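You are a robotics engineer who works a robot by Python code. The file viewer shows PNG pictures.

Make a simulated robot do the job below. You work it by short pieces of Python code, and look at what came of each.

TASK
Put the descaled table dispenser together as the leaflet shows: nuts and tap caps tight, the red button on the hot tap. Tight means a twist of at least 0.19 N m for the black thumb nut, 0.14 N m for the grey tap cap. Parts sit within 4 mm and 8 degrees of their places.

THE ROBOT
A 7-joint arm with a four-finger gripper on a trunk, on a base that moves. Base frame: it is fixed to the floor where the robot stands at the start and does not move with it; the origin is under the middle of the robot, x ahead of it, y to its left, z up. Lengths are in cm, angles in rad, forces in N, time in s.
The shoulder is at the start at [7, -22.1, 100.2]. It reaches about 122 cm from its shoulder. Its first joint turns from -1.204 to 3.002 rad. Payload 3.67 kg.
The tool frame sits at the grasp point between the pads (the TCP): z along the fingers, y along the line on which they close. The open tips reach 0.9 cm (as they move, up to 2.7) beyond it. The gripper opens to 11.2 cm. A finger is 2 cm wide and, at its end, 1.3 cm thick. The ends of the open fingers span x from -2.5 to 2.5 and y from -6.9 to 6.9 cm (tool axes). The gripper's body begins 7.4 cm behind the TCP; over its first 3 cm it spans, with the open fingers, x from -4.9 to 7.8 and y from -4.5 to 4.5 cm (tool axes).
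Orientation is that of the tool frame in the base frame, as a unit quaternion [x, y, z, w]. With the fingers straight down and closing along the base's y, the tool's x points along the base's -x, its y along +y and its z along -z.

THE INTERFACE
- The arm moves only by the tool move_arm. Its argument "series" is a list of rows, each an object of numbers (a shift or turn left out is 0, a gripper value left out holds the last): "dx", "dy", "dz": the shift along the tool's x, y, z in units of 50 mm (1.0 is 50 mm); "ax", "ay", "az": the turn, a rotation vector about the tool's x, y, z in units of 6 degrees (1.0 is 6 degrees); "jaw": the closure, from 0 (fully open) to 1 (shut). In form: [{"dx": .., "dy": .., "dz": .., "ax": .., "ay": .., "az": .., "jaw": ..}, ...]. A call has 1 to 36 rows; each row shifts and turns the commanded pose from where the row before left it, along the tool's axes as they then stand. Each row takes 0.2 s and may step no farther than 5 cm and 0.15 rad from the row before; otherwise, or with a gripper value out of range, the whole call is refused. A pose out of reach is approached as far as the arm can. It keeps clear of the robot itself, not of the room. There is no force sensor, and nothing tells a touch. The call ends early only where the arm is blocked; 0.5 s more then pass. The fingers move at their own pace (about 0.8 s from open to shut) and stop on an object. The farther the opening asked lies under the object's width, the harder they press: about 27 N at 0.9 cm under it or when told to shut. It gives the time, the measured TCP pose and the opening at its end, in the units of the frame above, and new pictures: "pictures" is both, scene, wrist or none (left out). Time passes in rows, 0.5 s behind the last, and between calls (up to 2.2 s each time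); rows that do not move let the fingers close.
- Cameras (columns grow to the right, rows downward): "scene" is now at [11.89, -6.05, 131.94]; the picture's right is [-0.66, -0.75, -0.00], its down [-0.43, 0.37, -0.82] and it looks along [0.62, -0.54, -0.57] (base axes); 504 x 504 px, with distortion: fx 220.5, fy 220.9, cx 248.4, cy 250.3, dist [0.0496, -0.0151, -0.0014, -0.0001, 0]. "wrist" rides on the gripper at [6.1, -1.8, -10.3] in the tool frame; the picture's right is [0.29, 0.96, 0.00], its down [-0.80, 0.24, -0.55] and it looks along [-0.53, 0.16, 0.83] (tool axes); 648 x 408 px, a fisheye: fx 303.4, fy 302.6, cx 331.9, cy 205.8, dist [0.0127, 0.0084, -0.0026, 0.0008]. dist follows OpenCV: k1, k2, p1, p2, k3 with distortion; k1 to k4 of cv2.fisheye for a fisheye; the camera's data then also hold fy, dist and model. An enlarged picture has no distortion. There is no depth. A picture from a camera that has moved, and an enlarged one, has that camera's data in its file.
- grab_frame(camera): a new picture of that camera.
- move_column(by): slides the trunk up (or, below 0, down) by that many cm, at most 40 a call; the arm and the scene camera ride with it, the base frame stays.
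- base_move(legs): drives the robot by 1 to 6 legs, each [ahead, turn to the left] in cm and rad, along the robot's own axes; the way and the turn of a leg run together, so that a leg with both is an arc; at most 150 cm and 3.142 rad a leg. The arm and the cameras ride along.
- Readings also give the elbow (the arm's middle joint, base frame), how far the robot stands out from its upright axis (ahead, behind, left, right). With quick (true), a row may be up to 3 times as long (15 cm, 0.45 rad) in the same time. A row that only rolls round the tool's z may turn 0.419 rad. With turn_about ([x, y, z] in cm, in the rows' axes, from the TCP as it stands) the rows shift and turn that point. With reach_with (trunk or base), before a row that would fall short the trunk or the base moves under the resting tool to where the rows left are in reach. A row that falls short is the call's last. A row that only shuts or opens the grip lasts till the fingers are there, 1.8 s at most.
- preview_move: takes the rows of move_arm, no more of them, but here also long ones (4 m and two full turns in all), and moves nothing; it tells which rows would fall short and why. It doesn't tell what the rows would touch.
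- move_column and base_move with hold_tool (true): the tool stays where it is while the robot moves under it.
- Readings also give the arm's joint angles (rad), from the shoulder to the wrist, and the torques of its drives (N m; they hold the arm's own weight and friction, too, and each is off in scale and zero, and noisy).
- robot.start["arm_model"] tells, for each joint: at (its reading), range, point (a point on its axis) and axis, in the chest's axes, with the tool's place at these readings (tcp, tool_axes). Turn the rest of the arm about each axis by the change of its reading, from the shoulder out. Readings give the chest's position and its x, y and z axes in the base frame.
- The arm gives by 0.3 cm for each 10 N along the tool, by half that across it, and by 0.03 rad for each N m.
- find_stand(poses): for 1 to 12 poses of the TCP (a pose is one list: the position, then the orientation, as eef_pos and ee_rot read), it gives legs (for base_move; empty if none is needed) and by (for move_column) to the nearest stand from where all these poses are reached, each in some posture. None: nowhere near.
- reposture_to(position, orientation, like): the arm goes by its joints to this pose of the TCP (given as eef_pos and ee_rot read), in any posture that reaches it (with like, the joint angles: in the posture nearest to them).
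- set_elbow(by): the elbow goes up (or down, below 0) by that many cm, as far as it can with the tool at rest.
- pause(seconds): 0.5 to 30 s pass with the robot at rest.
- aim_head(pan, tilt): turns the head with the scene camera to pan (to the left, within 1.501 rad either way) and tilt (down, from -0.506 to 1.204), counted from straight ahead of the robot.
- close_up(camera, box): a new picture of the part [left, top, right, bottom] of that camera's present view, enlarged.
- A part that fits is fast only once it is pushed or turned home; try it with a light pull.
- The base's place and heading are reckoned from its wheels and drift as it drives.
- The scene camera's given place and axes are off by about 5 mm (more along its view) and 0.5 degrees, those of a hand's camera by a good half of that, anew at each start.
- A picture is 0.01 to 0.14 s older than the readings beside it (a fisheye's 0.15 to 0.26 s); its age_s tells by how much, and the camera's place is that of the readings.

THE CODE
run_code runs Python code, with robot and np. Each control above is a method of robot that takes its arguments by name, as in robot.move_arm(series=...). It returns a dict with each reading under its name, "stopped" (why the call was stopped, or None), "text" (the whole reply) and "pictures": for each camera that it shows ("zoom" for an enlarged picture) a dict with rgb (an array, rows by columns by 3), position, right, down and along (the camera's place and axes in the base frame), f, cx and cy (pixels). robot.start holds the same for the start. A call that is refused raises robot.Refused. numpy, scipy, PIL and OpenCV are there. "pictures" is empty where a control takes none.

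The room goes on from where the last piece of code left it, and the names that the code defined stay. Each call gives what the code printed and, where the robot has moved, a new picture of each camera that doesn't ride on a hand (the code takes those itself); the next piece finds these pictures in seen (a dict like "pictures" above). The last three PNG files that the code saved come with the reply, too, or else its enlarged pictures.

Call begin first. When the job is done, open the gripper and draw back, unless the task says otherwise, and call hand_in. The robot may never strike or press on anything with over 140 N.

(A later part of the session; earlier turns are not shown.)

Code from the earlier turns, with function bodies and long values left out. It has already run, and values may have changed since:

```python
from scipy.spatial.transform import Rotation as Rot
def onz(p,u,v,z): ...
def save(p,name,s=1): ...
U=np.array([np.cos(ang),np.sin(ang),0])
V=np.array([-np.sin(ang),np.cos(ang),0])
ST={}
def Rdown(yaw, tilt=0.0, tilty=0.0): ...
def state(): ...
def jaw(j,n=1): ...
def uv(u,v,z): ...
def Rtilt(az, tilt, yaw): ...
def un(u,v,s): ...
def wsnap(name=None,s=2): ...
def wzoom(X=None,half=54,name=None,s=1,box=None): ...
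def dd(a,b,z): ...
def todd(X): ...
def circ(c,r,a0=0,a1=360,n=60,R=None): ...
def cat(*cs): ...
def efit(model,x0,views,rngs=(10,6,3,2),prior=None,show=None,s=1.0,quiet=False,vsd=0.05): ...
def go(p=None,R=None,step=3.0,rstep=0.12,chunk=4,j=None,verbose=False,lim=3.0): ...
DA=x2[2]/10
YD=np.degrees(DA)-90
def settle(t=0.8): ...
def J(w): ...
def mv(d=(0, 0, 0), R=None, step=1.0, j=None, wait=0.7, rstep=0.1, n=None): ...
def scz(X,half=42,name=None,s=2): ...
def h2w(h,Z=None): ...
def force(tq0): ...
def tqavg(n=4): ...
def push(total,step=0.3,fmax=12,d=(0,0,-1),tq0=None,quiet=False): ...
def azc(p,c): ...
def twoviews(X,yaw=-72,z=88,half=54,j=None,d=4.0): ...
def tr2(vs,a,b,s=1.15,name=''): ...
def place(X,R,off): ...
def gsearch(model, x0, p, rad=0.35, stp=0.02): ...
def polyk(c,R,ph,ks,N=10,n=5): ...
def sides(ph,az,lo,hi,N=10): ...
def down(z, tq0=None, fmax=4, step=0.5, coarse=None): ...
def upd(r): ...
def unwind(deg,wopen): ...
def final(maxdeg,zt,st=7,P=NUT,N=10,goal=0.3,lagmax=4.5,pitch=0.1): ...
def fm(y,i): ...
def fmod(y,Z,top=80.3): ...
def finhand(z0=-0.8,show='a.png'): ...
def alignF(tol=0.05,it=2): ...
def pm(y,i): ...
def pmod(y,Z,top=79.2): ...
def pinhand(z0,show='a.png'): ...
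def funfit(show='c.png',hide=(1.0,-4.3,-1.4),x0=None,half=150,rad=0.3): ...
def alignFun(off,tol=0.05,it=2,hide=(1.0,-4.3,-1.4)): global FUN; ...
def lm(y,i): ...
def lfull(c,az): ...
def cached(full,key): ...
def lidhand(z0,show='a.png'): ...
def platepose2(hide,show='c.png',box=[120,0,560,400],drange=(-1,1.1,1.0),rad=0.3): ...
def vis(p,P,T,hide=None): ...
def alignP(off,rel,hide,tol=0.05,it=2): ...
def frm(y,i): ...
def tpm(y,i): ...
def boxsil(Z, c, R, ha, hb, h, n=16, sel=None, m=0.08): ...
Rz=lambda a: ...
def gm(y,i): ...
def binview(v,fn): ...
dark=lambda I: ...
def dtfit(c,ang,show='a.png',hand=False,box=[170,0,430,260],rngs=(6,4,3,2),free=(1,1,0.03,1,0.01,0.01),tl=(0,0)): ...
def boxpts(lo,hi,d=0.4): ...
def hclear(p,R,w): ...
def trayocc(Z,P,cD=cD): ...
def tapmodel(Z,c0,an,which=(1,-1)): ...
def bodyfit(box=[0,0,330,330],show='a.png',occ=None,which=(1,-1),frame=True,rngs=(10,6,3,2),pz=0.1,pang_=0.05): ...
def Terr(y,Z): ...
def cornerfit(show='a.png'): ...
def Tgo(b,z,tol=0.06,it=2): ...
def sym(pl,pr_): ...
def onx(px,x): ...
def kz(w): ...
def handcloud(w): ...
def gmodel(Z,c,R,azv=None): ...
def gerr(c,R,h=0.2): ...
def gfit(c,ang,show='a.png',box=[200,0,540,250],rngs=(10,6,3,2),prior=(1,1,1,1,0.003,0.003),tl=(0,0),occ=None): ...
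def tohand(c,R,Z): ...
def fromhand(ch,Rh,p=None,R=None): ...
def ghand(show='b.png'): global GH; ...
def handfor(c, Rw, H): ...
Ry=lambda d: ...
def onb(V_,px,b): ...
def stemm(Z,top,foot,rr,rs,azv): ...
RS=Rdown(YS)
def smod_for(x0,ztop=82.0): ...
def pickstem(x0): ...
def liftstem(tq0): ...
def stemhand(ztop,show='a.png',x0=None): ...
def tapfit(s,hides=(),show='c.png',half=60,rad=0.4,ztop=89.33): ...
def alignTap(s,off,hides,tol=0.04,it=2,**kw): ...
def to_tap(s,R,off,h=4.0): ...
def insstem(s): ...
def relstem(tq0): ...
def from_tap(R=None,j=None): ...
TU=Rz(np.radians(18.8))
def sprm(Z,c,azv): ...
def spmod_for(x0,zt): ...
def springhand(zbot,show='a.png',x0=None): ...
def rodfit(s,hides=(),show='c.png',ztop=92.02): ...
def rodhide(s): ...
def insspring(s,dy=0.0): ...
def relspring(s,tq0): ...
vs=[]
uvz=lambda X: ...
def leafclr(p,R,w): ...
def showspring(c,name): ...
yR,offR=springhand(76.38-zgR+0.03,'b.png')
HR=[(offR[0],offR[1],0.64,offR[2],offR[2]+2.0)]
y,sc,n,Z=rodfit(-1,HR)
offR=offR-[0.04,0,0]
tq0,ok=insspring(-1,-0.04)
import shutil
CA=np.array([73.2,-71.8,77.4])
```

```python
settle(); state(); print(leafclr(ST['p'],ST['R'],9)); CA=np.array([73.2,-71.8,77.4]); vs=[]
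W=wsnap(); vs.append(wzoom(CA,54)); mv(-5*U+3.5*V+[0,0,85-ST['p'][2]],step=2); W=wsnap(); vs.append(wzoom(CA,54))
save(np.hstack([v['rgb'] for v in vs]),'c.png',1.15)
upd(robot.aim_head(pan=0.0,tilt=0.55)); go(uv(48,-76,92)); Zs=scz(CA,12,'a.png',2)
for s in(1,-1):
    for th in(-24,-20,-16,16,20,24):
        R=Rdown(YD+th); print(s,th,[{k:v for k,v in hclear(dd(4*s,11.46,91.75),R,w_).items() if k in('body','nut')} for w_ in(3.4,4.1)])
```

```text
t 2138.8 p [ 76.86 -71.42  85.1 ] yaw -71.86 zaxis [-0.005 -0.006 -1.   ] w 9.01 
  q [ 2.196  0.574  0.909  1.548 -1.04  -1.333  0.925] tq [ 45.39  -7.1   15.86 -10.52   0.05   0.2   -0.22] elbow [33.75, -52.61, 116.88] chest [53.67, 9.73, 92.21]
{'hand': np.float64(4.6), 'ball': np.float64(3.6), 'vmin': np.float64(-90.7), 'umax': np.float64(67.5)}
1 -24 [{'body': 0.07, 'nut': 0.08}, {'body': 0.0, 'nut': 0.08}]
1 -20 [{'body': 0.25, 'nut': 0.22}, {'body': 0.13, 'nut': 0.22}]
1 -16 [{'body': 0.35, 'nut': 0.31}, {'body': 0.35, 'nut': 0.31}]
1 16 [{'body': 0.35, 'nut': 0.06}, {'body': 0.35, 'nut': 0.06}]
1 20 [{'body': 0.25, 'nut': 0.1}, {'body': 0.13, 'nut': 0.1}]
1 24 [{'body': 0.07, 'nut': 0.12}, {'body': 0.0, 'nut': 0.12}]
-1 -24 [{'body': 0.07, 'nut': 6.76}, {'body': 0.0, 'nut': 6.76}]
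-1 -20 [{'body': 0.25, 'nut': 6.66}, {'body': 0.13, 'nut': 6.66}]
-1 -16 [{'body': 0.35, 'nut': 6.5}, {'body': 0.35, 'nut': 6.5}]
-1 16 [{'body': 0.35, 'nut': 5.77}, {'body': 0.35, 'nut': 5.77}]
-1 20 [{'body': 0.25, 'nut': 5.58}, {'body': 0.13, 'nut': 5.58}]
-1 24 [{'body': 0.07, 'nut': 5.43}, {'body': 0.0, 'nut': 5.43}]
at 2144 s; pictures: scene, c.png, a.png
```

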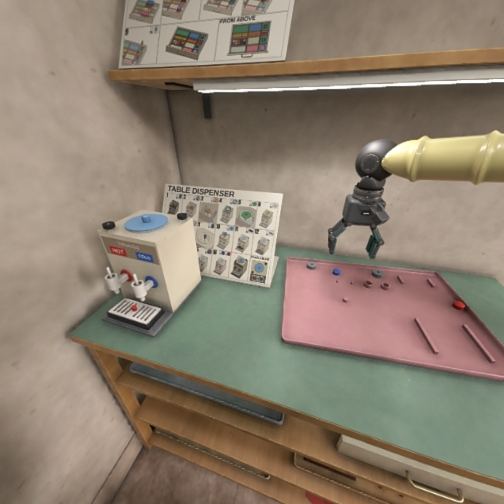

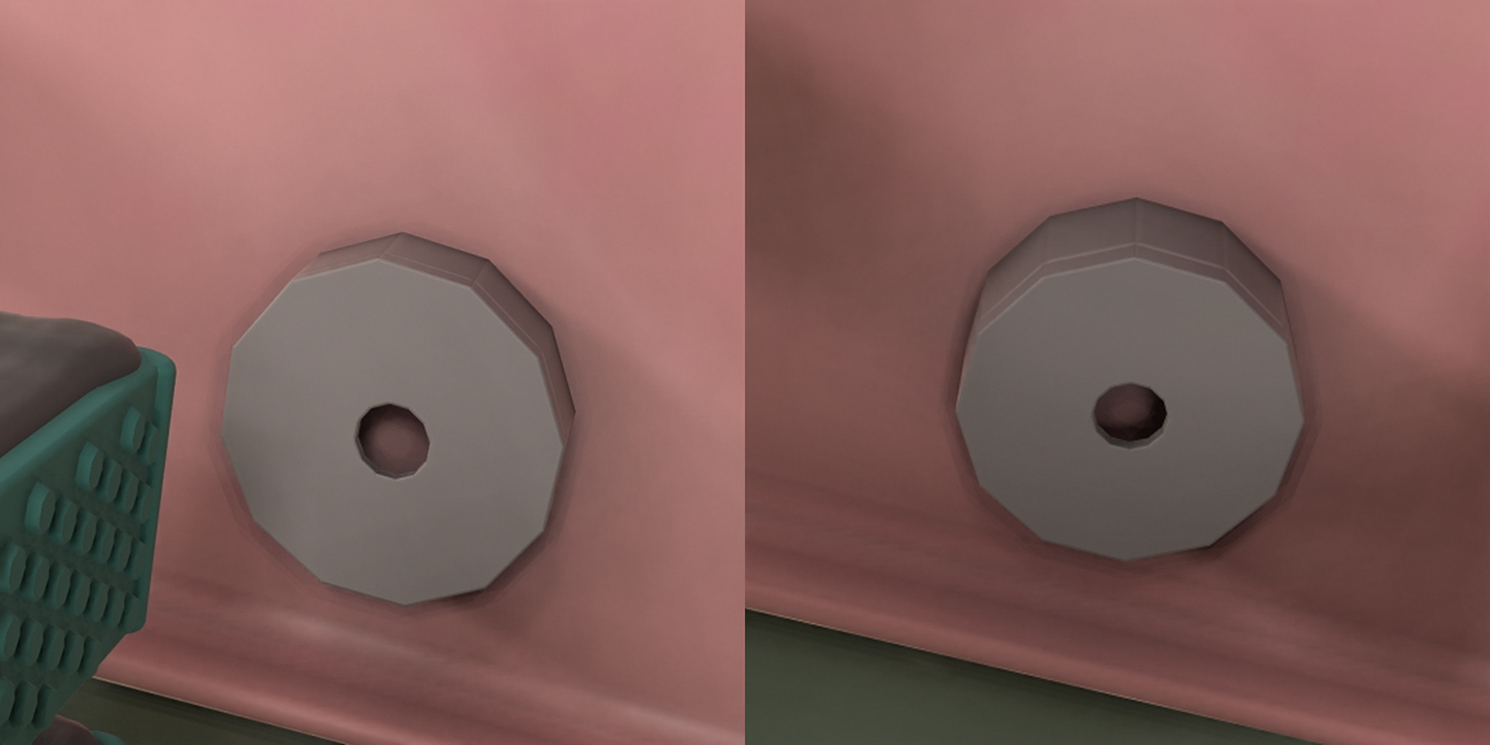

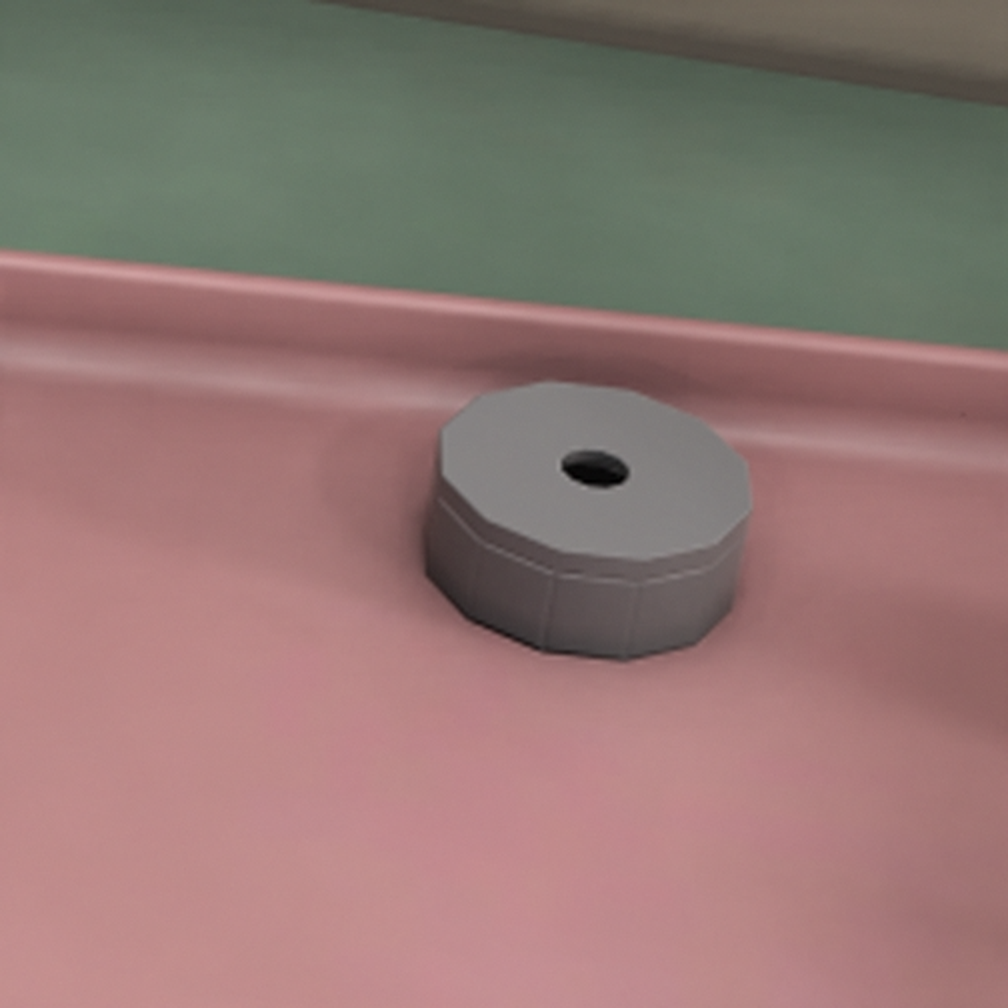

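```python
cT=tr2(vs,(393,440),(1130,415),name='cap hole'); v1=tr2(vs,(378,260),(1135,258),name='vertex'); ph0=np.arctan2(*(v1-cT)[[1,0]]); print(np.linalg.norm(v1-cT),np.degrees(ph0))
def capm(Z,c,R_,h,ph,hole,az,ph0_):
    return cat(polyk(c,R_,ph,range(12),12),polyk(np.array(c)-[0,0,h],R_,ph,sides(ph0_,az,0,50,12),12),circ(c,hole,n=12))
yC=efit(lambda y,i:capm(vs[i],y[:3],y[3],y[4],y[5],y[6],azc(vs[i],cT[:2]),ph0),[*cT,1.8,1.35,ph0,0.37],vs,(10,6,3,2),show='a.png',vsd=0.03)
for s in(1,-1):
    for th in(-20,-15,0,8,15,20):
        R=Rtilt(YD,5,YD+th); p=place(dd(4*s,11.46,89.2),R,(0,0,-2.42)); print(s,th,[{k:v for k,v in hclear(p,R,w_).items() if k in('body','nut','zmin')} for w_ in(3.4,4.3)])
```

```text
cap hole [ 73.259 -71.8    78.077] [0.046 0.046]
vertex [ 72.332 -70.402  78.062] [0.056 0.056]
1.6778777123842743 123.57107383902307
fit [ 73.251 -71.739  78.197   1.711   1.349   2.146   0.363] n 158 med|r| 0.39 inl 0.71 vshift 0.057
1 -20 [{'body': 0.59, 'nut': 1.05, 'zmin': 88.46}, {'body': 0.44, 'nut': 1.05, 'zmin': 88.49}]
1 -15 [{'body': 0.77, 'nut': 0.73, 'zmin': 88.48}, {'body': 0.66, 'nut': 0.73, 'zmin': 88.51}]
1 0 [{'body': 1.11, 'nut': 0.53, 'zmin': 88.54}, {'body': 1.11, 'nut': 0.53, 'zmin': 88.58}]
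1 8 [{'body': 1.07, 'nut': 0.82, 'zmin': 88.51}, {'body': 1.01, 'nut': 0.82, 'zmin': 88.54}]
1 15 [{'body': 0.77, 'nut': 0.96, 'zmin': 88.48}, {'body': 0.66, 'nut': 0.96, 'zmin': 88.51}]
1 20 [{'body': 0.59, 'nut': 1.0, 'zmin': 88.46}, {'body': 0.44, 'nut': 1.0, 'zmin': 88.49}]
-1 -20 [{'body': 0.59, 'nut': 6.97, 'zmin': 88.46}, {'body': 0.44, 'nut': 6.97, 'zmin': 88.49}]
-1 -15 [{'body': 0.77, 'nut': 6.71, 'zmin': 88.48}, {'body': 0.66, 'nut': 6.71, 'zmin': 88.51}]
-1 0 [{'body': 1.11, 'nut': 6.23, 'zmin': 88.54}, {'body': 1.11, 'nut': 6.23, 'zmin': 88.58}]
-1 8 [{'body': 1.07, 'nut': 6.19, 'zmin': 88.51}, {'body': 1.01, 'nut': 6.19, 'zmin': 88.54}]
-1 15 [{'body': 0.77, 'nut': 6.11, 'zmin': 88.48}, {'body': 0.66, 'nut': 6.11, 'zmin': 88.51}]
-1 20 [{'body': 0.59, 'nut': 5.92, 'zmin': 88.46}, {'body': 0.44, 'nut': 5.92, 'zmin': 88.49}]
at 2144 s; pictures: a.png
```

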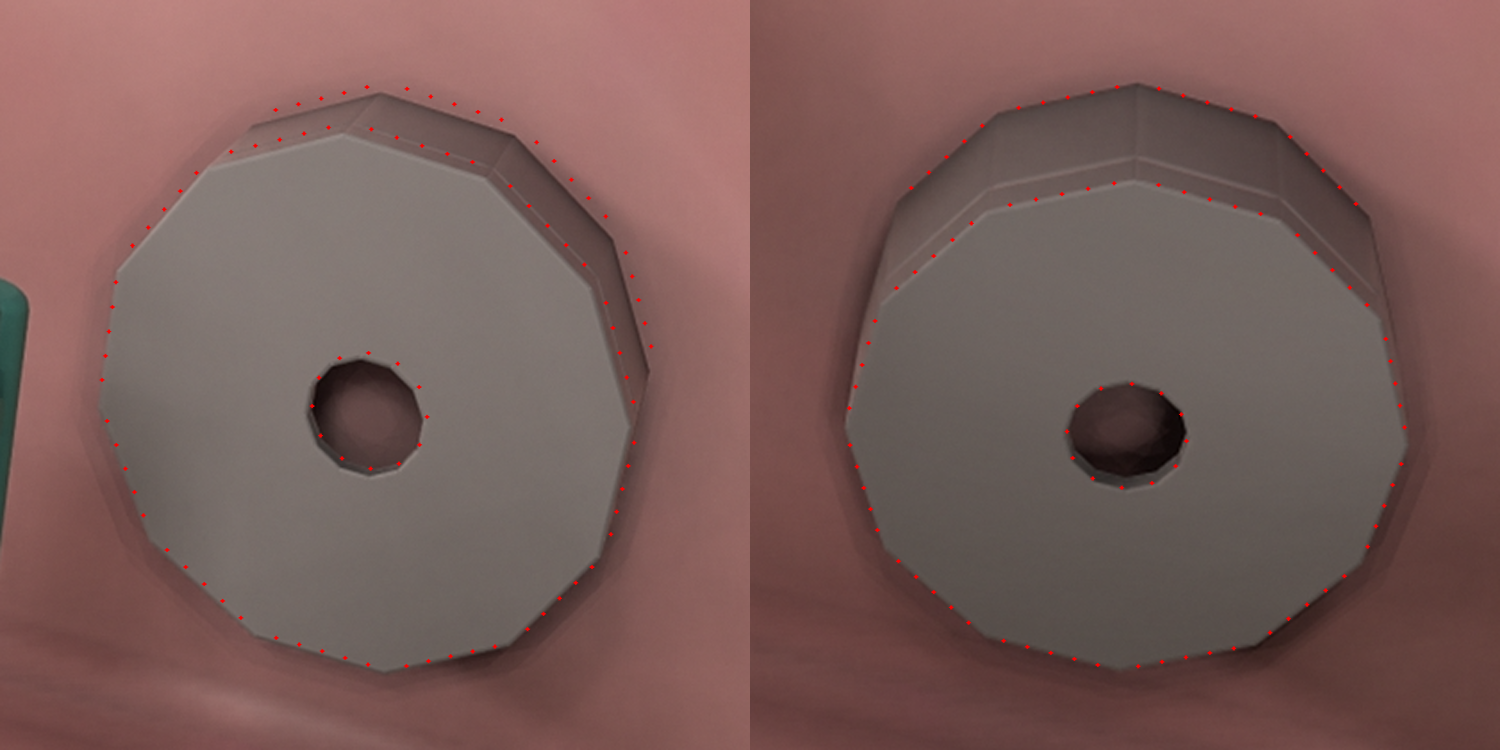

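```python
CAP=dict(R=1.755,h=1.39,top=77.77,hole=0.37)
cA0=onz(vs[1],*un(1130-745,415,1.15),77.77); print(cA0)
for px in((60,575),(300,622),(600,680)): print('rim',(TU.T@(onz(vs[1],*un(*px,1.15),77.65)-cA0)).round(2))
for px in((60,622),(300,677),(560,738)): print('rim outer',(TU.T@(onz(vs[1],*un(*px,1.15),77.65)-cA0)).round(2))
def capfit(c0,ph=None,show='a.png',rod=False,rad=0.35,pz=0.03,pt=0.001,half=62,Z=None):
    if Z is None: W=wsnap(); Z=wzoom(np.array(c0)-[0,0,0.5],half)
    az=azc(Z,c0[:2]); c0=np.array(c0,float); cp=Z['position']; best=None
    def full(c,p,Rm,s2):
        A,T=cat(polyk([0,0,0],CAP['R'],p,range(12),12,4),polyk([0,0,-CAP['h']],CAP['R'],p,s2,12,4),circ([0,0,0],CAP['hole'],az-75,az+75,6)); return A@Rm.T+c,T@Rm.T
    for p in(np.radians(np.arange(0,30,2.5)) if ph is None else ph+np.radians([-2.5,0,2.5])):
        s2=sides(p,az,0,50,12); P,T=full(c0,p,np.eye(3),s2); ok=vis(Z,P,T)
        if rod:
            for z in np.linspace(c0[2]+0.3,92.05,8):
                t=(z-cp[2])/(P[:,2]-cp[2]); Q=cp+(P-cp)*t[:,None]; ok&=np.hypot(*(Q-c0)[:,:2].T)>0.36
        x,sc=gsearch(lambda y:tuple(a[ok] for a in full(np.r_[y[:2],c0[2]],p,np.eye(3),s2)),c0[:2],Z,rad,0.025)
        if best is None or sc>best[0]: best=(sc,x,p,s2,ok)
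    sc,x,p,s2,ok=best
    y=efit(lambda y,i:tuple(a[ok] for a in full(y[:3],y[3],Rot.from_rotvec([y[4]/10,y[5]/10,0]).as_matrix(),s2)),[*x,c0[2],p,0,0],[Z],(4,3,2),prior=[1,1,pz,1,pt,pt],show=show,quiet=True)
    ST['Z']=Z; ST['sc']=sc; return y
GC=np.array([0,0,-2.42])
go(place([*cA0[:2],83],Rtilt(-87,5,-87),GC),Rtilt(-87,5,-87),j=J(4.5)); go(ST['p']-[0,0,3]); settle(); yc=capfit(cA0); print(yc,np.degrees(yc[3]),ST['sc'],leafclr(ST['p'],ST['R'],4.5)); W=wsnap('b.png',2)
```

```text
[ 73.372 -71.898  77.77 ]
rim [-2.74 -2.92 -0.12]
rim [-0.15 -2.79 -0.12]
rim [ 3.21 -2.62 -0.12]
rim outer [-2.63 -3.52 -0.12]
rim outer [ 0.04 -3.51 -0.12]
rim outer [ 3.05 -3.51 -0.12]
[ 73.323 -71.991  77.666   0.051   0.     -0.   ] 2.90125317353198 0.7740265138911594 {'hand': np.float64(7.1), 'ball': np.float64(5.9), 'vmin': np.float64(-89.5), 'umax': np.float64(62.0)}
at 2147 s; pictures: scene, a.png, b.png
```

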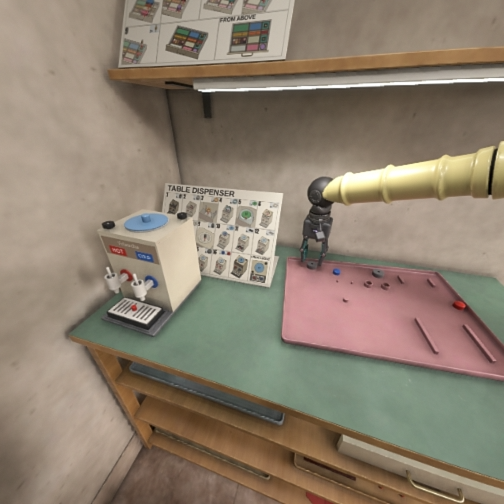

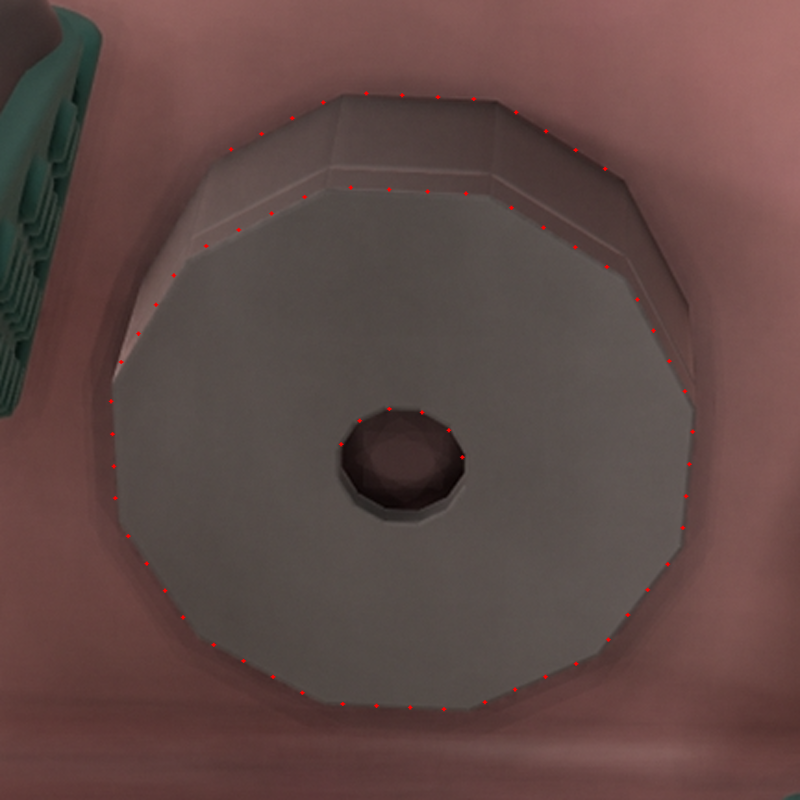

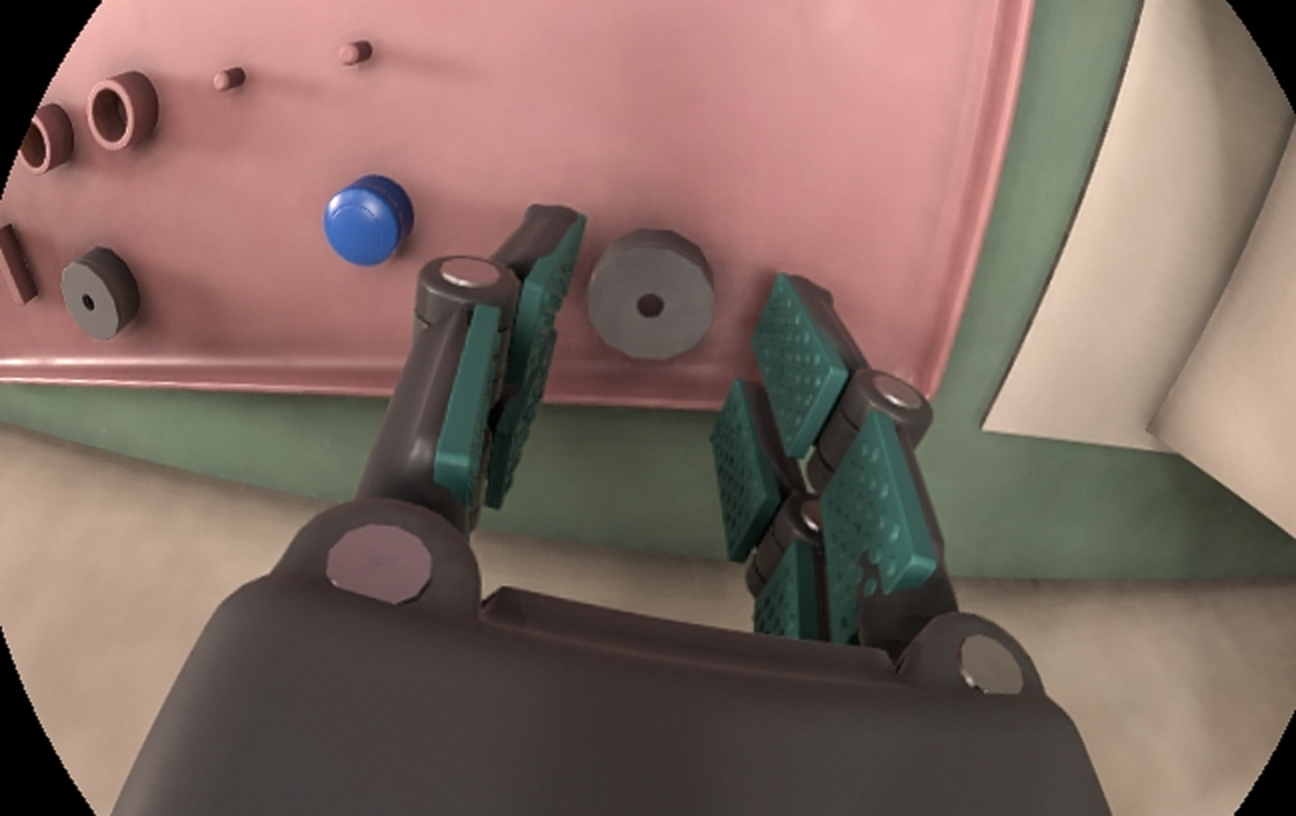

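```python
def pickcap(c0,ph,yaw):
    R=Rtilt(yaw,5,yaw); mv(place([*c0[:2],79.6],R,GC)-ST['p'],R,j=J(4.2)); y=capfit(np.r_[c0[:2],77.75],ph,show=None)
    for z in(78.45,77.38):
        e=np.r_[y[:2],z+(y[2]-77.75)]-h2w(GC,ST['Z']); print('cap',y[:4],'%.2f'%ST['sc'],'err',e)
        if np.linalg.norm(e[:2])>0.05: mv(np.r_[0.85*e[:2],0])
        tq0=down(ST['p'][2]+e[2],step=0.3,fmax=2.5); y=capfit(np.r_[y[:2],77.75],y[3],show=None)
    e=np.r_[y[:2],y[2]-0.37]-h2w(GC,ST['Z']); print('err',e)
    if np.linalg.norm(e[:2])>0.1: mv(np.r_[0.8*e[:2],0])
    jaw(J(3.6)); settle(0.5); jaw(J(3.2)); jaw(1); settle(0.7); print('w',ST['w'],force(tq0)[:3])
    y=capfit(np.r_[y[:2],77.75],None,show=None,rad=0.2); H=tohand(y[:3],Rz(y[3]),ST['Z']); print('in hand',H[0])
    mv([0,0,1.6],step=0.4); mv([0,0,2]); return H
def caphand(H,show='a.png',rod=False):
    c,Rw=fromhand(*H); y=capfit(c,np.arctan2(Rw[1,0],Rw[0,0]),show=show,rad=0.12,pz=0.05,pt=0.3,rod=rod)
    Rw=Rot.from_rotvec([y[4]/10,y[5]/10,0]).as_matrix()@Rz(y[3]); H2=tohand(y[:3],Rw,ST['Z']); print('cap in hand',H2[0],'world tilt',np.degrees(y[4:]/10),'sc %.2f'%ST['sc']); return H2
CH=pickcap(yc[:3],yc[3],-73); CH2=caphand(CH); Zs=scz(h2w([0,0,-2]),14,'c.png',2)
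```

```text
cap [ 73.397 -72.082  77.673   0.054] 0.89 err [ 0.034  0.056 -1.354]
cap [ 73.227 -71.952  77.713   0.068] 0.64 err [-0.179 -0.018 -0.887]
err [ 0.061  0.046 -0.032]
w 3.32 [-0.073  0.548 -0.929]
in hand [ 0.035  0.001 -2.058]
cap in hand [ 0.062  0.009 -2.119] world tilt [0.317 0.13 ] sc 0.65
at 2166 s; pictures: scene, a.png, c.png
```

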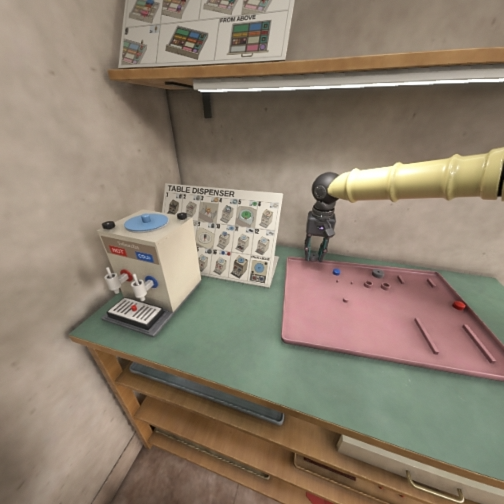

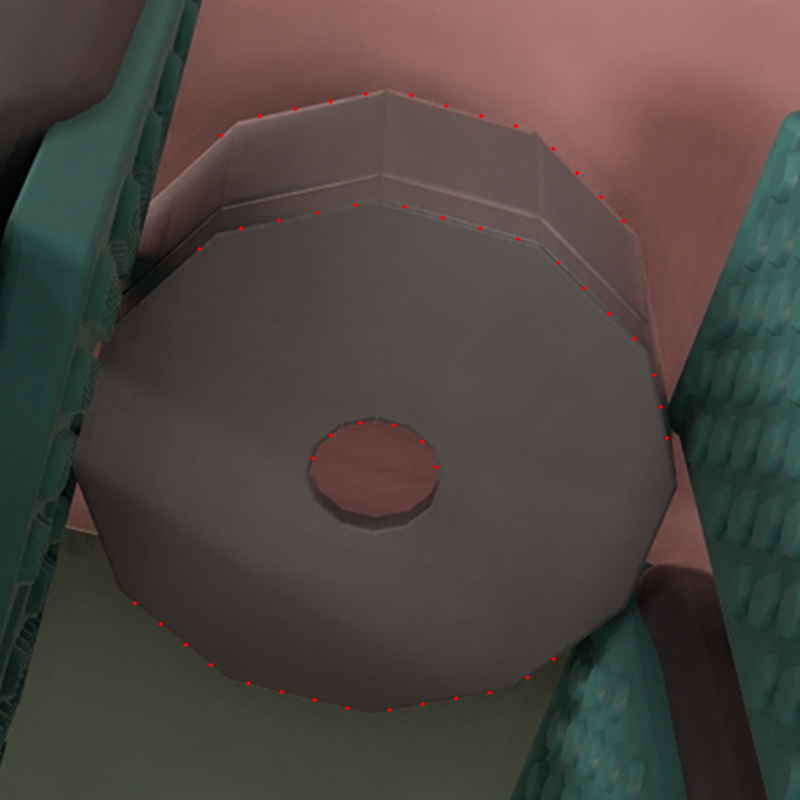

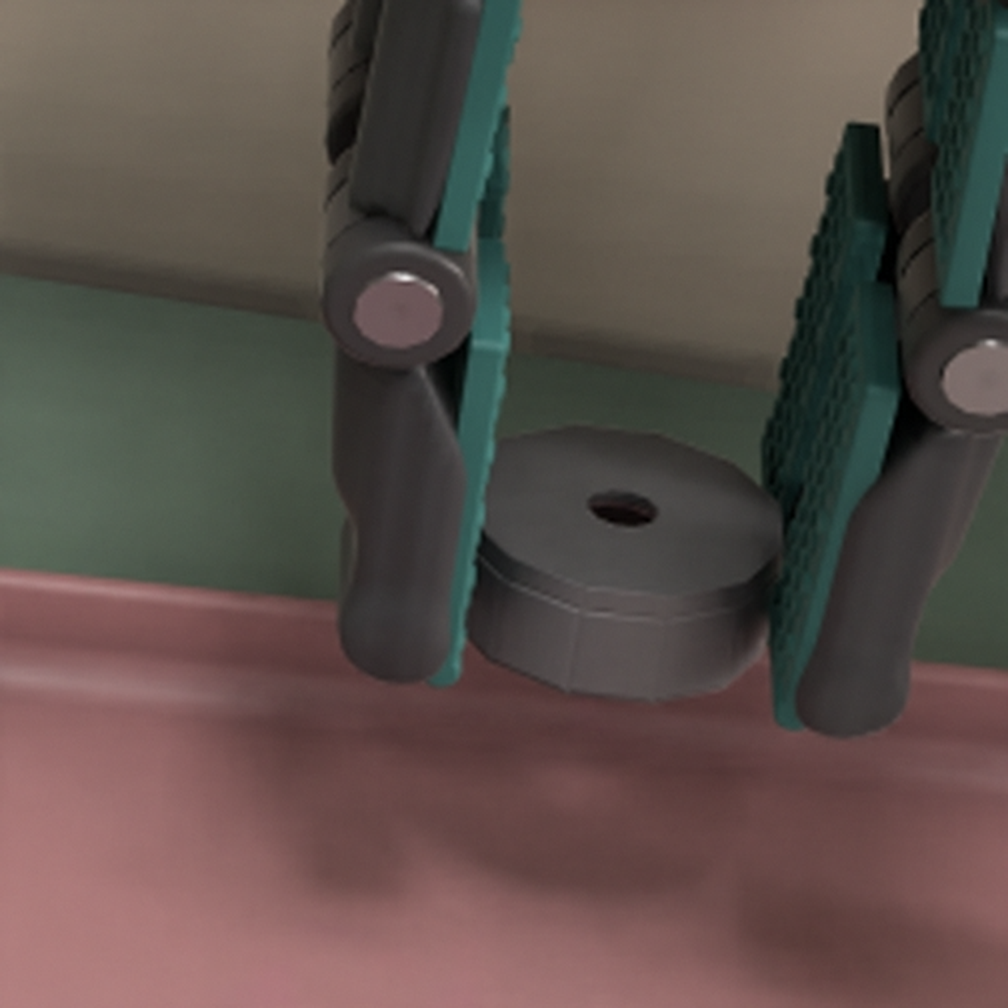

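```python
CH=((CH[0]+CH2[0])/2,CH2[1]); RC0=Rtilt(YD,5,YD)
offC=CH[0]+CH[1]@[0,0,-CAP['h']]; HC=[(CH[0][0],CH[0][1],1.85,offC[2],CH[0][2])]
mv(-4*U+4*V+[0,0,5],step=2); to_tap(1,RC0,offC,5.0); upd(robot.aim_head(pan=0.55,tilt=0.5)); CH2=caphand(CH)
e=alignTap(1,offC,HC+rodhide(1),0.08,1,show='b.png'); y,sc,n,Z=rodfit(1,HC); print('rod',todd(y),sc,n,'err',(y-h2w(offC,Z))); print(hclear(ST['p'],ST['R'],3.3))
```

```text
cap in hand [ 0.056  0.012 -2.102] world tilt [-0.242  0.599] sc 0.88
tap [ 3.961 11.482 89.318] 0.90 66 err [ 0.027 -0.132] part above top 4.93 tilt [ 11.8 -93.3]
tap [ 3.945 11.558 89.311] 0.92 59 err [-0.073 -0.049] part above top 4.96 tilt [ 13.2 -92.9]
rod [ 3.882 11.577 92.02 ] 0.9999999999242606 3 err [-0.137 -0.041 -2.247]
{'hot': 5.47, 'cold': 6.71, 'body': 1.65, 'nut': 2.47, 'lid': 4.34, 'zmin': 94.69}
at 2183 s; pictures: scene, a.png, b.png, c.png
```

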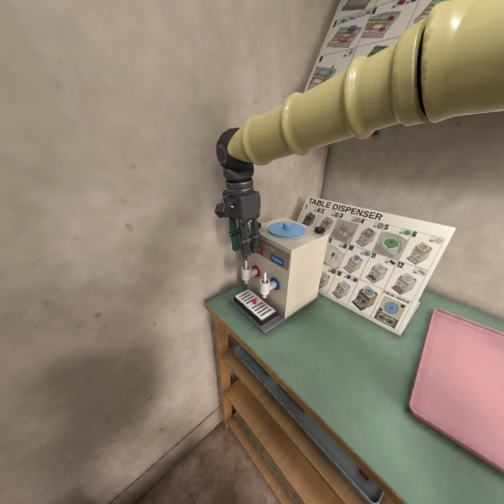

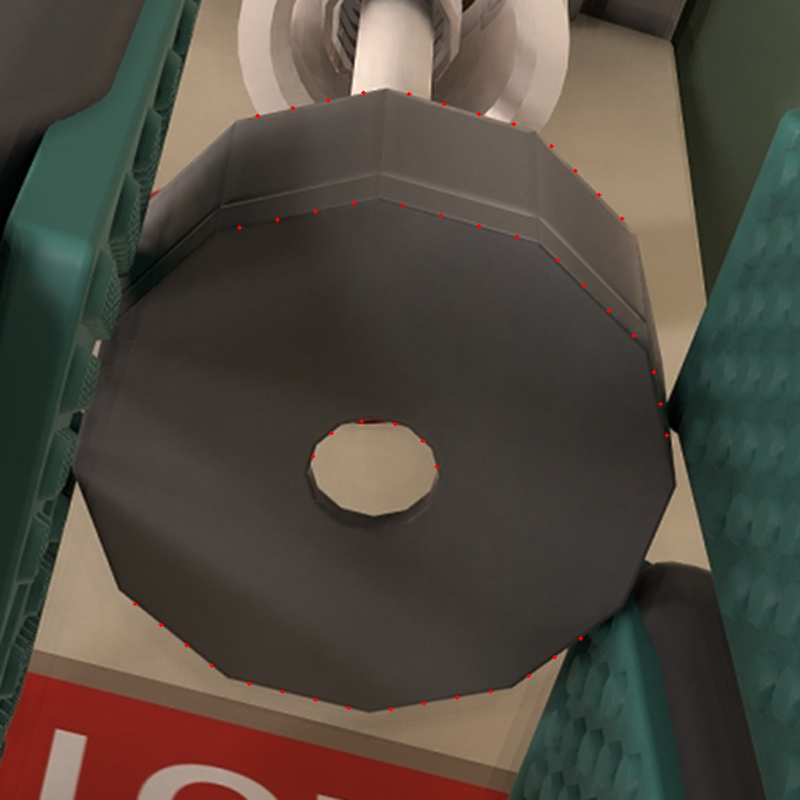

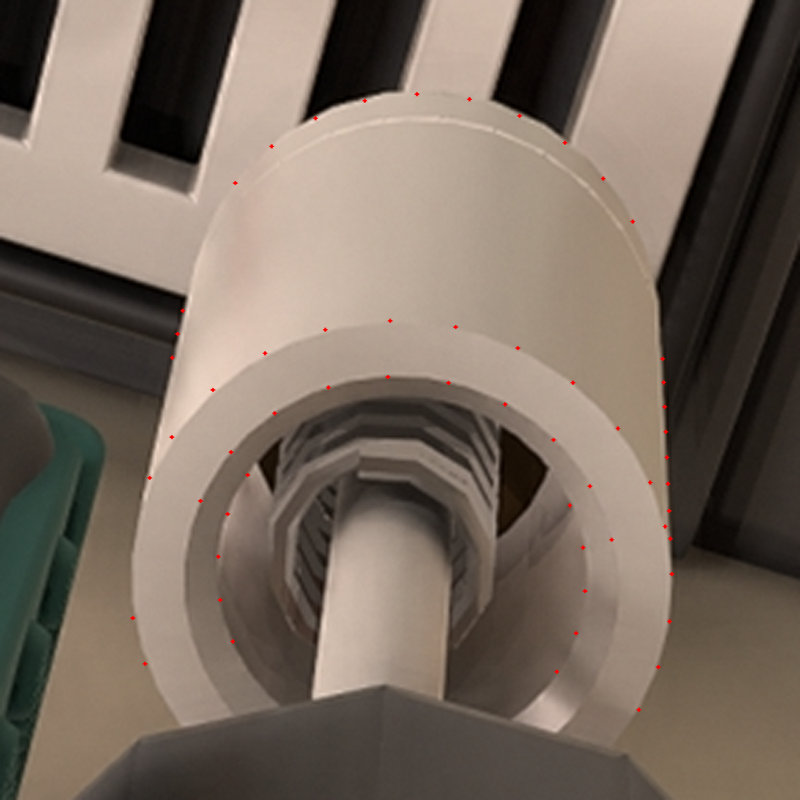

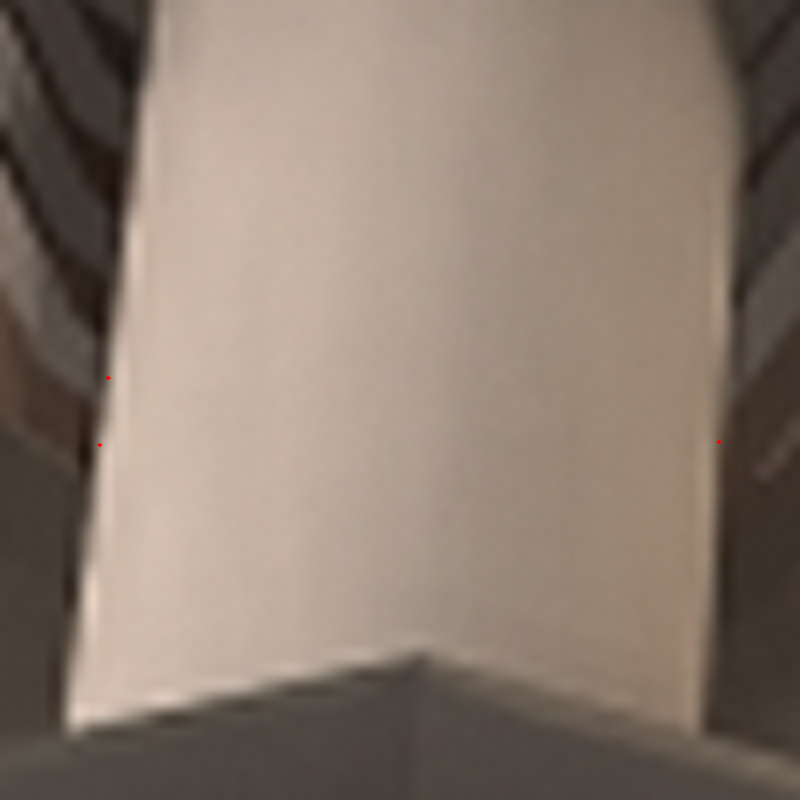

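```python
def oncap(s,dy=0):
    down(ST['p'][2]-(h2w(offC)[2]-89.32-2.0),step=0.5,fmax=2.0); e=alignTap(s,offC+[0,dy,0],HC+rodhide(s),0.05,3,show='b.png')
    tq0=push(1.35,0.15,fmax=1.6,quiet=True); F=force(tq0); print('over the rod',F[:3].round(1),h2w(offC)[2])
    if np.linalg.norm(F[:3])>1.9: return tq0,False
    e=alignTap(s,offC,HC+rodhide(s),0.05,2,show='b.png'); tq0=tqavg(2)
    push(1.95,0.15,fmax=2.0,tq0=tq0); e=alignTap(s,offC,HC+rodhide(s),0.05,0,show='b.png'); print(hclear(ST['p'],ST['R'],3.3)); return tq0,True
tq0,ok=oncap(1,0.03); Zs=scz(dd(4,11.46,90),16,'c.png',2); CH2=caphand(CH,rod=True)
```

```text
tap [ 3.981 11.558 89.309] 0.93 30 err [-0.022 -0.039] part above top 1.94 tilt [ 13.7 -92.9]
over the rod [-0.1  0.1  0.2] 89.98535919041012
tap [ 3.948 11.487 89.324] 0.84 13 err [-0.059 -0.012] part above top 0.68 tilt [ 13.9 -92.2]
tap [ 3.982 11.373 89.357] 0.85 15 err [ 0.06 -0.13] part above top 0.50 tilt [ 13.6 -93.1]
tap [ 3.987 11.532 89.308] 0.88 16 err [-0.037  0.123] part above top 0.59 tilt [ 12.8 -91.9]
  cmd 0.15 went 0.19 p [111.93 -24.94  93.29] F [-0.3 -0.   0.6] M [ 0.03 -0.02  0.  ] w 3.32
  cmd 0.30 went 0.37 p [111.94 -24.79  93.11] F [-0.1  0.3  0.3] M [-0.03 -0.01  0.  ] w 3.32
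  cmd 0.45 went 0.58 p [111.99 -24.9   92.9 ] F [-0.1  0.4  0.6] M [-0.04  0.02 -0.  ] w 3.32
  cmd 0.60 went 0.55 p [112.04 -24.76  92.93] F [-0.3  0.3  0.4] M [-0.02 -0.04  0.02] w 3.32
  cmd 0.75 went 0.59 p [112.04 -24.77  92.89] F [ 0.   0.3 -2.1] M [-0.08  0.12  0.02] w 3.32
tap [ 4.092 11.375 89.336] 0.87 11 err [-0.007 -0.143] part above top 0.02 tilt [ 13.5 -92. ]
{'hot': 0.64, 'cold': 3.98, 'body': 1.52, 'nut': 1.16, 'lid': 3.12, 'zmin': 89.8}
cap in hand [ 0.057  0.012 -2.111] world tilt [-0.25  0.17] sc 0.79
at 2207 s; pictures: scene, b.png, c.png, a.png
```

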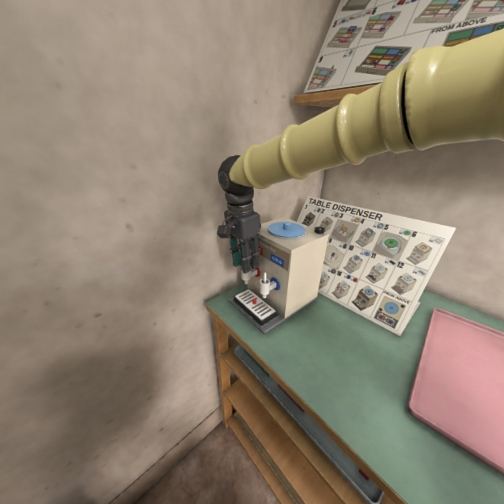

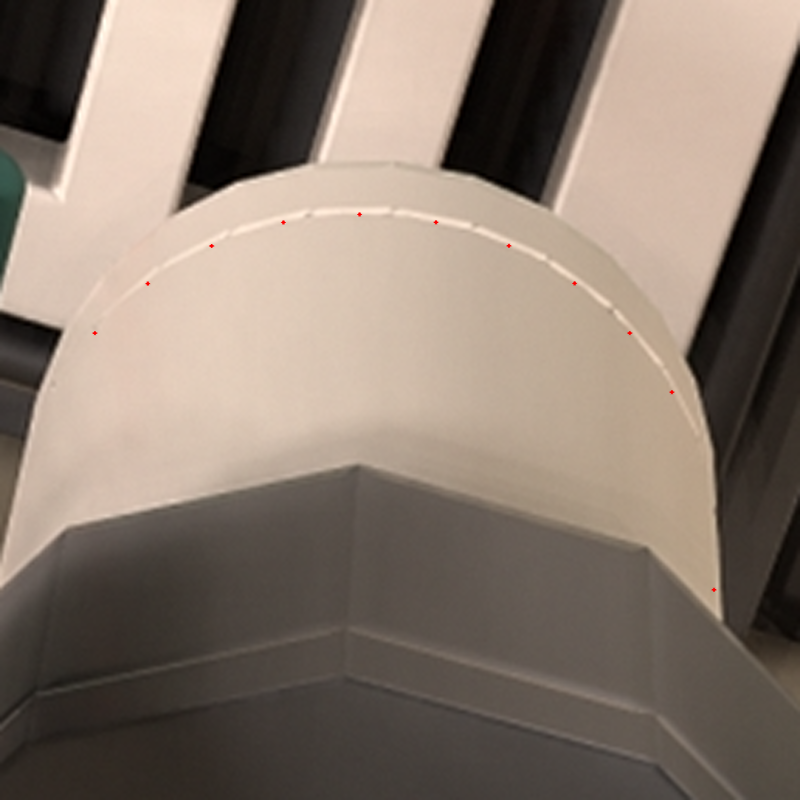

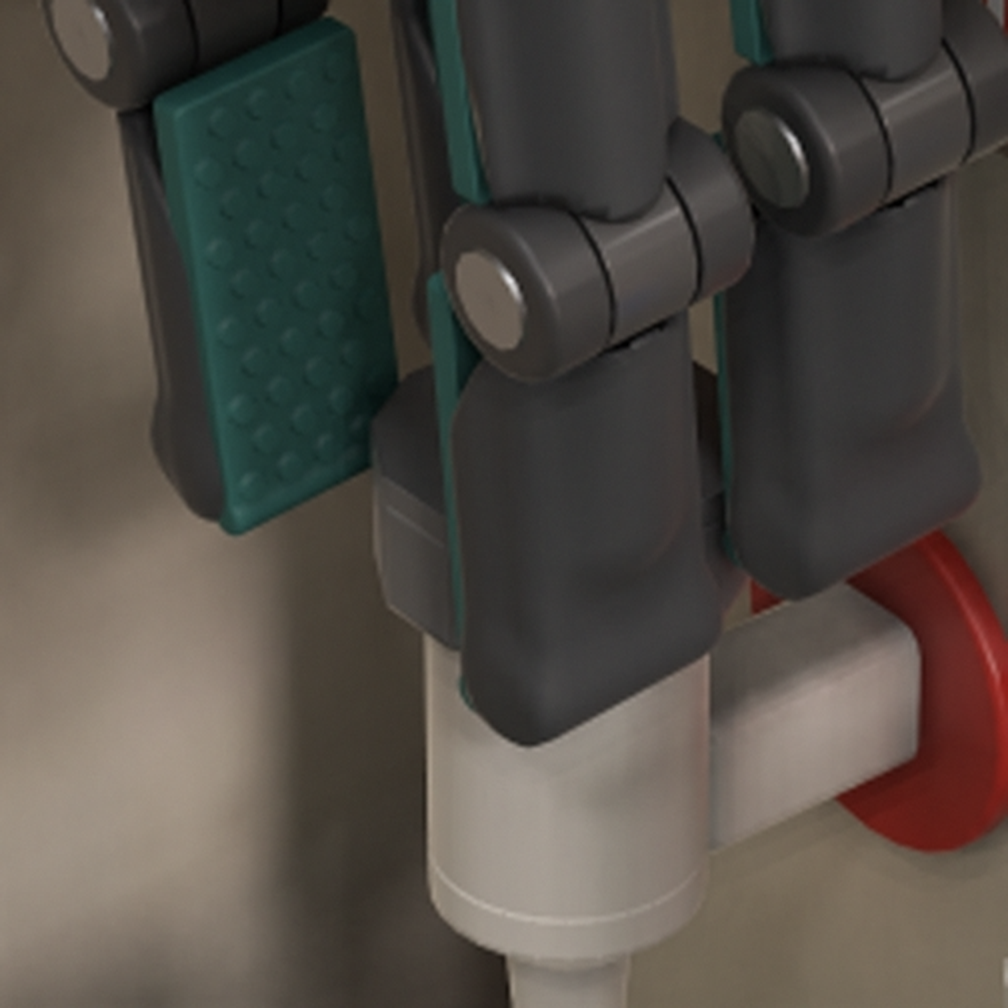

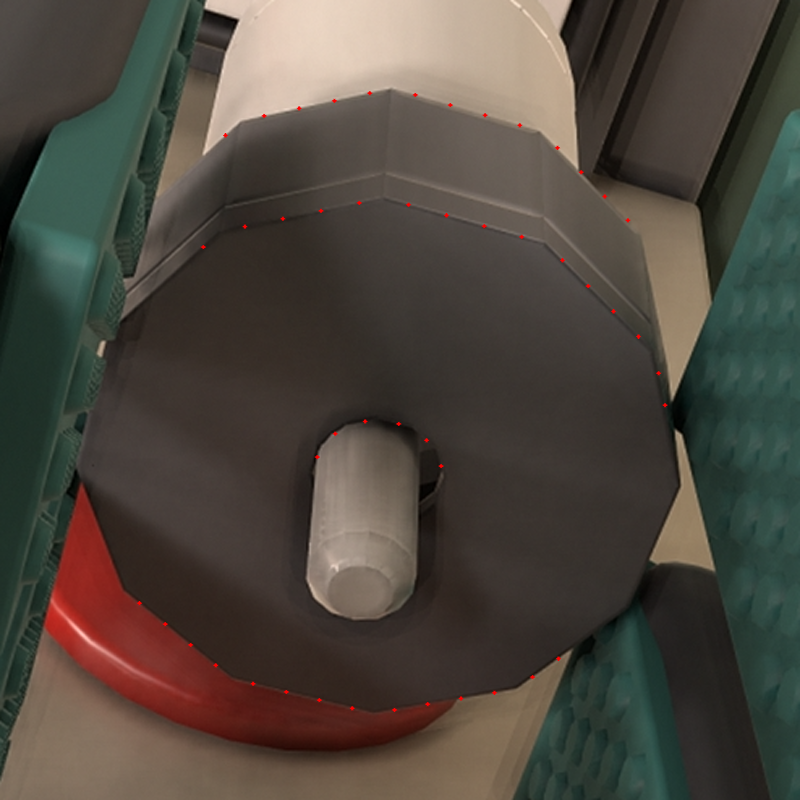

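```python
W=wsnap('a.png'); Z=wzoom(dd(4,11.46,89.5),60,'b.png',1)
print(ST['p'],ST['w'],offC,GC,HC)
```

```text
[112.04 -24.77  92.89] 3.32 [-0.083 -0.    -3.472] [ 0.    0.   -2.42] [(np.float64(0.04888975500485554), np.float64(0.004899979377220644), 1.85, np.float64(-3.4724097505057685), np.float64(-2.0887274065646353))]
at 2207 s; pictures: a.png, b.png
```

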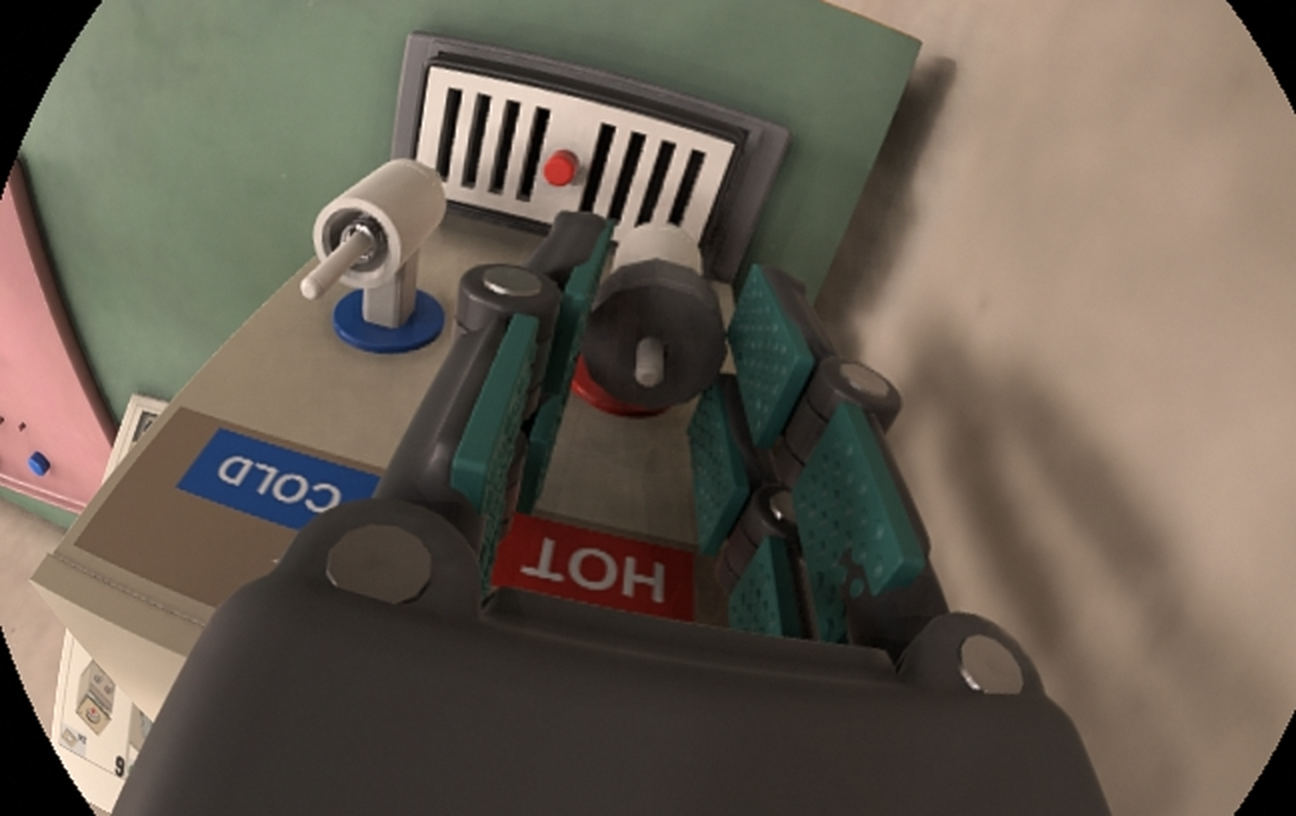

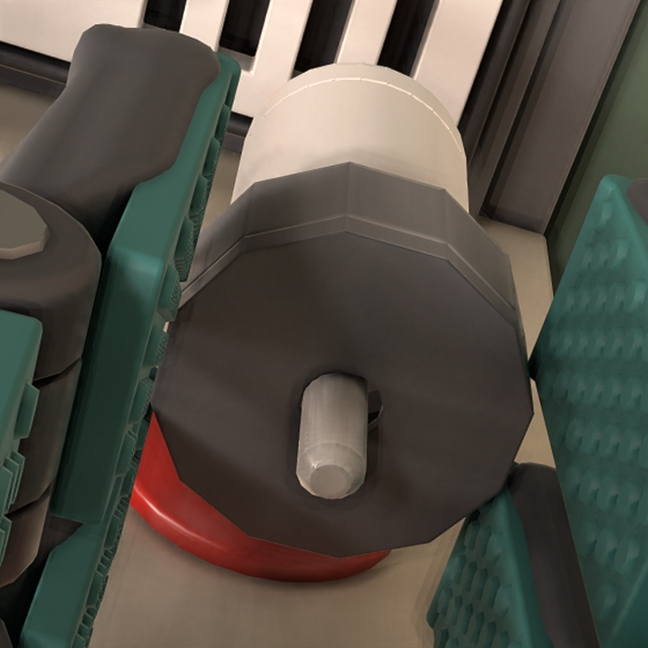

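```python
t0=tqavg(3); print(ST['p'],h2w(offC))
A_=Rz(DA)@[1,0,0]; B_=Rz(DA)@[0,1,0]; print(A_,B_)
mv([0,0,0.12]); tq0=tqavg(3); print('up',ST['p'],h2w(offC),force(t0)[:3].round(1))
mv(-0.08*A_); tqavg(2); print('side',ST['p'],h2w(offC),force(tq0)[:3].round(1))
push(0.36,0.09,fmax=4.5,tq0=tq0)
print(h2w(offC))
W=wsnap(); Z=wzoom(dd(4,11.46,89.5),60,'b.png',1)
scz(dd(4,11.46,89.5),14,'c.png',1)
```

```text
[112.04 -24.77  92.89] [112.073 -25.009  89.425]
[0.986 0.169 0.   ] [-0.169  0.986  0.   ]
up [112.04 -24.78  92.9 ] [112.083 -25.018  89.435] [ 0.3 -0.1  2. ]
side [111.89 -24.82  92.78] [111.923 -25.059  89.315] [-0.1 -0.   0.4]
  cmd 0.09 went 0.05 p [111.9  -24.84  92.73] F [-0.6  0.4 -1.2] M [0.02 0.02 0.01] w 3.32
  cmd 0.18 went -0.08 p [111.82 -24.9   92.86] F [-0.2 -0.  -2.4] M [-0.08  0.06  0.02] w 3.32
  cmd 0.27 went -0.08 p [111.82 -24.9   92.86] F [-0.2 -0.1 -4.3] M [0.01 0.06 0.01] w 3.32
  cmd 0.36 went -0.08 p [111.81 -24.9   92.86] F [-0.2  0.1 -6.6] M [-0.03  0.04  0.01] w 3.32
[111.847 -25.134  89.395]
at 2217 s; pictures: scene, b.png, c.png
```

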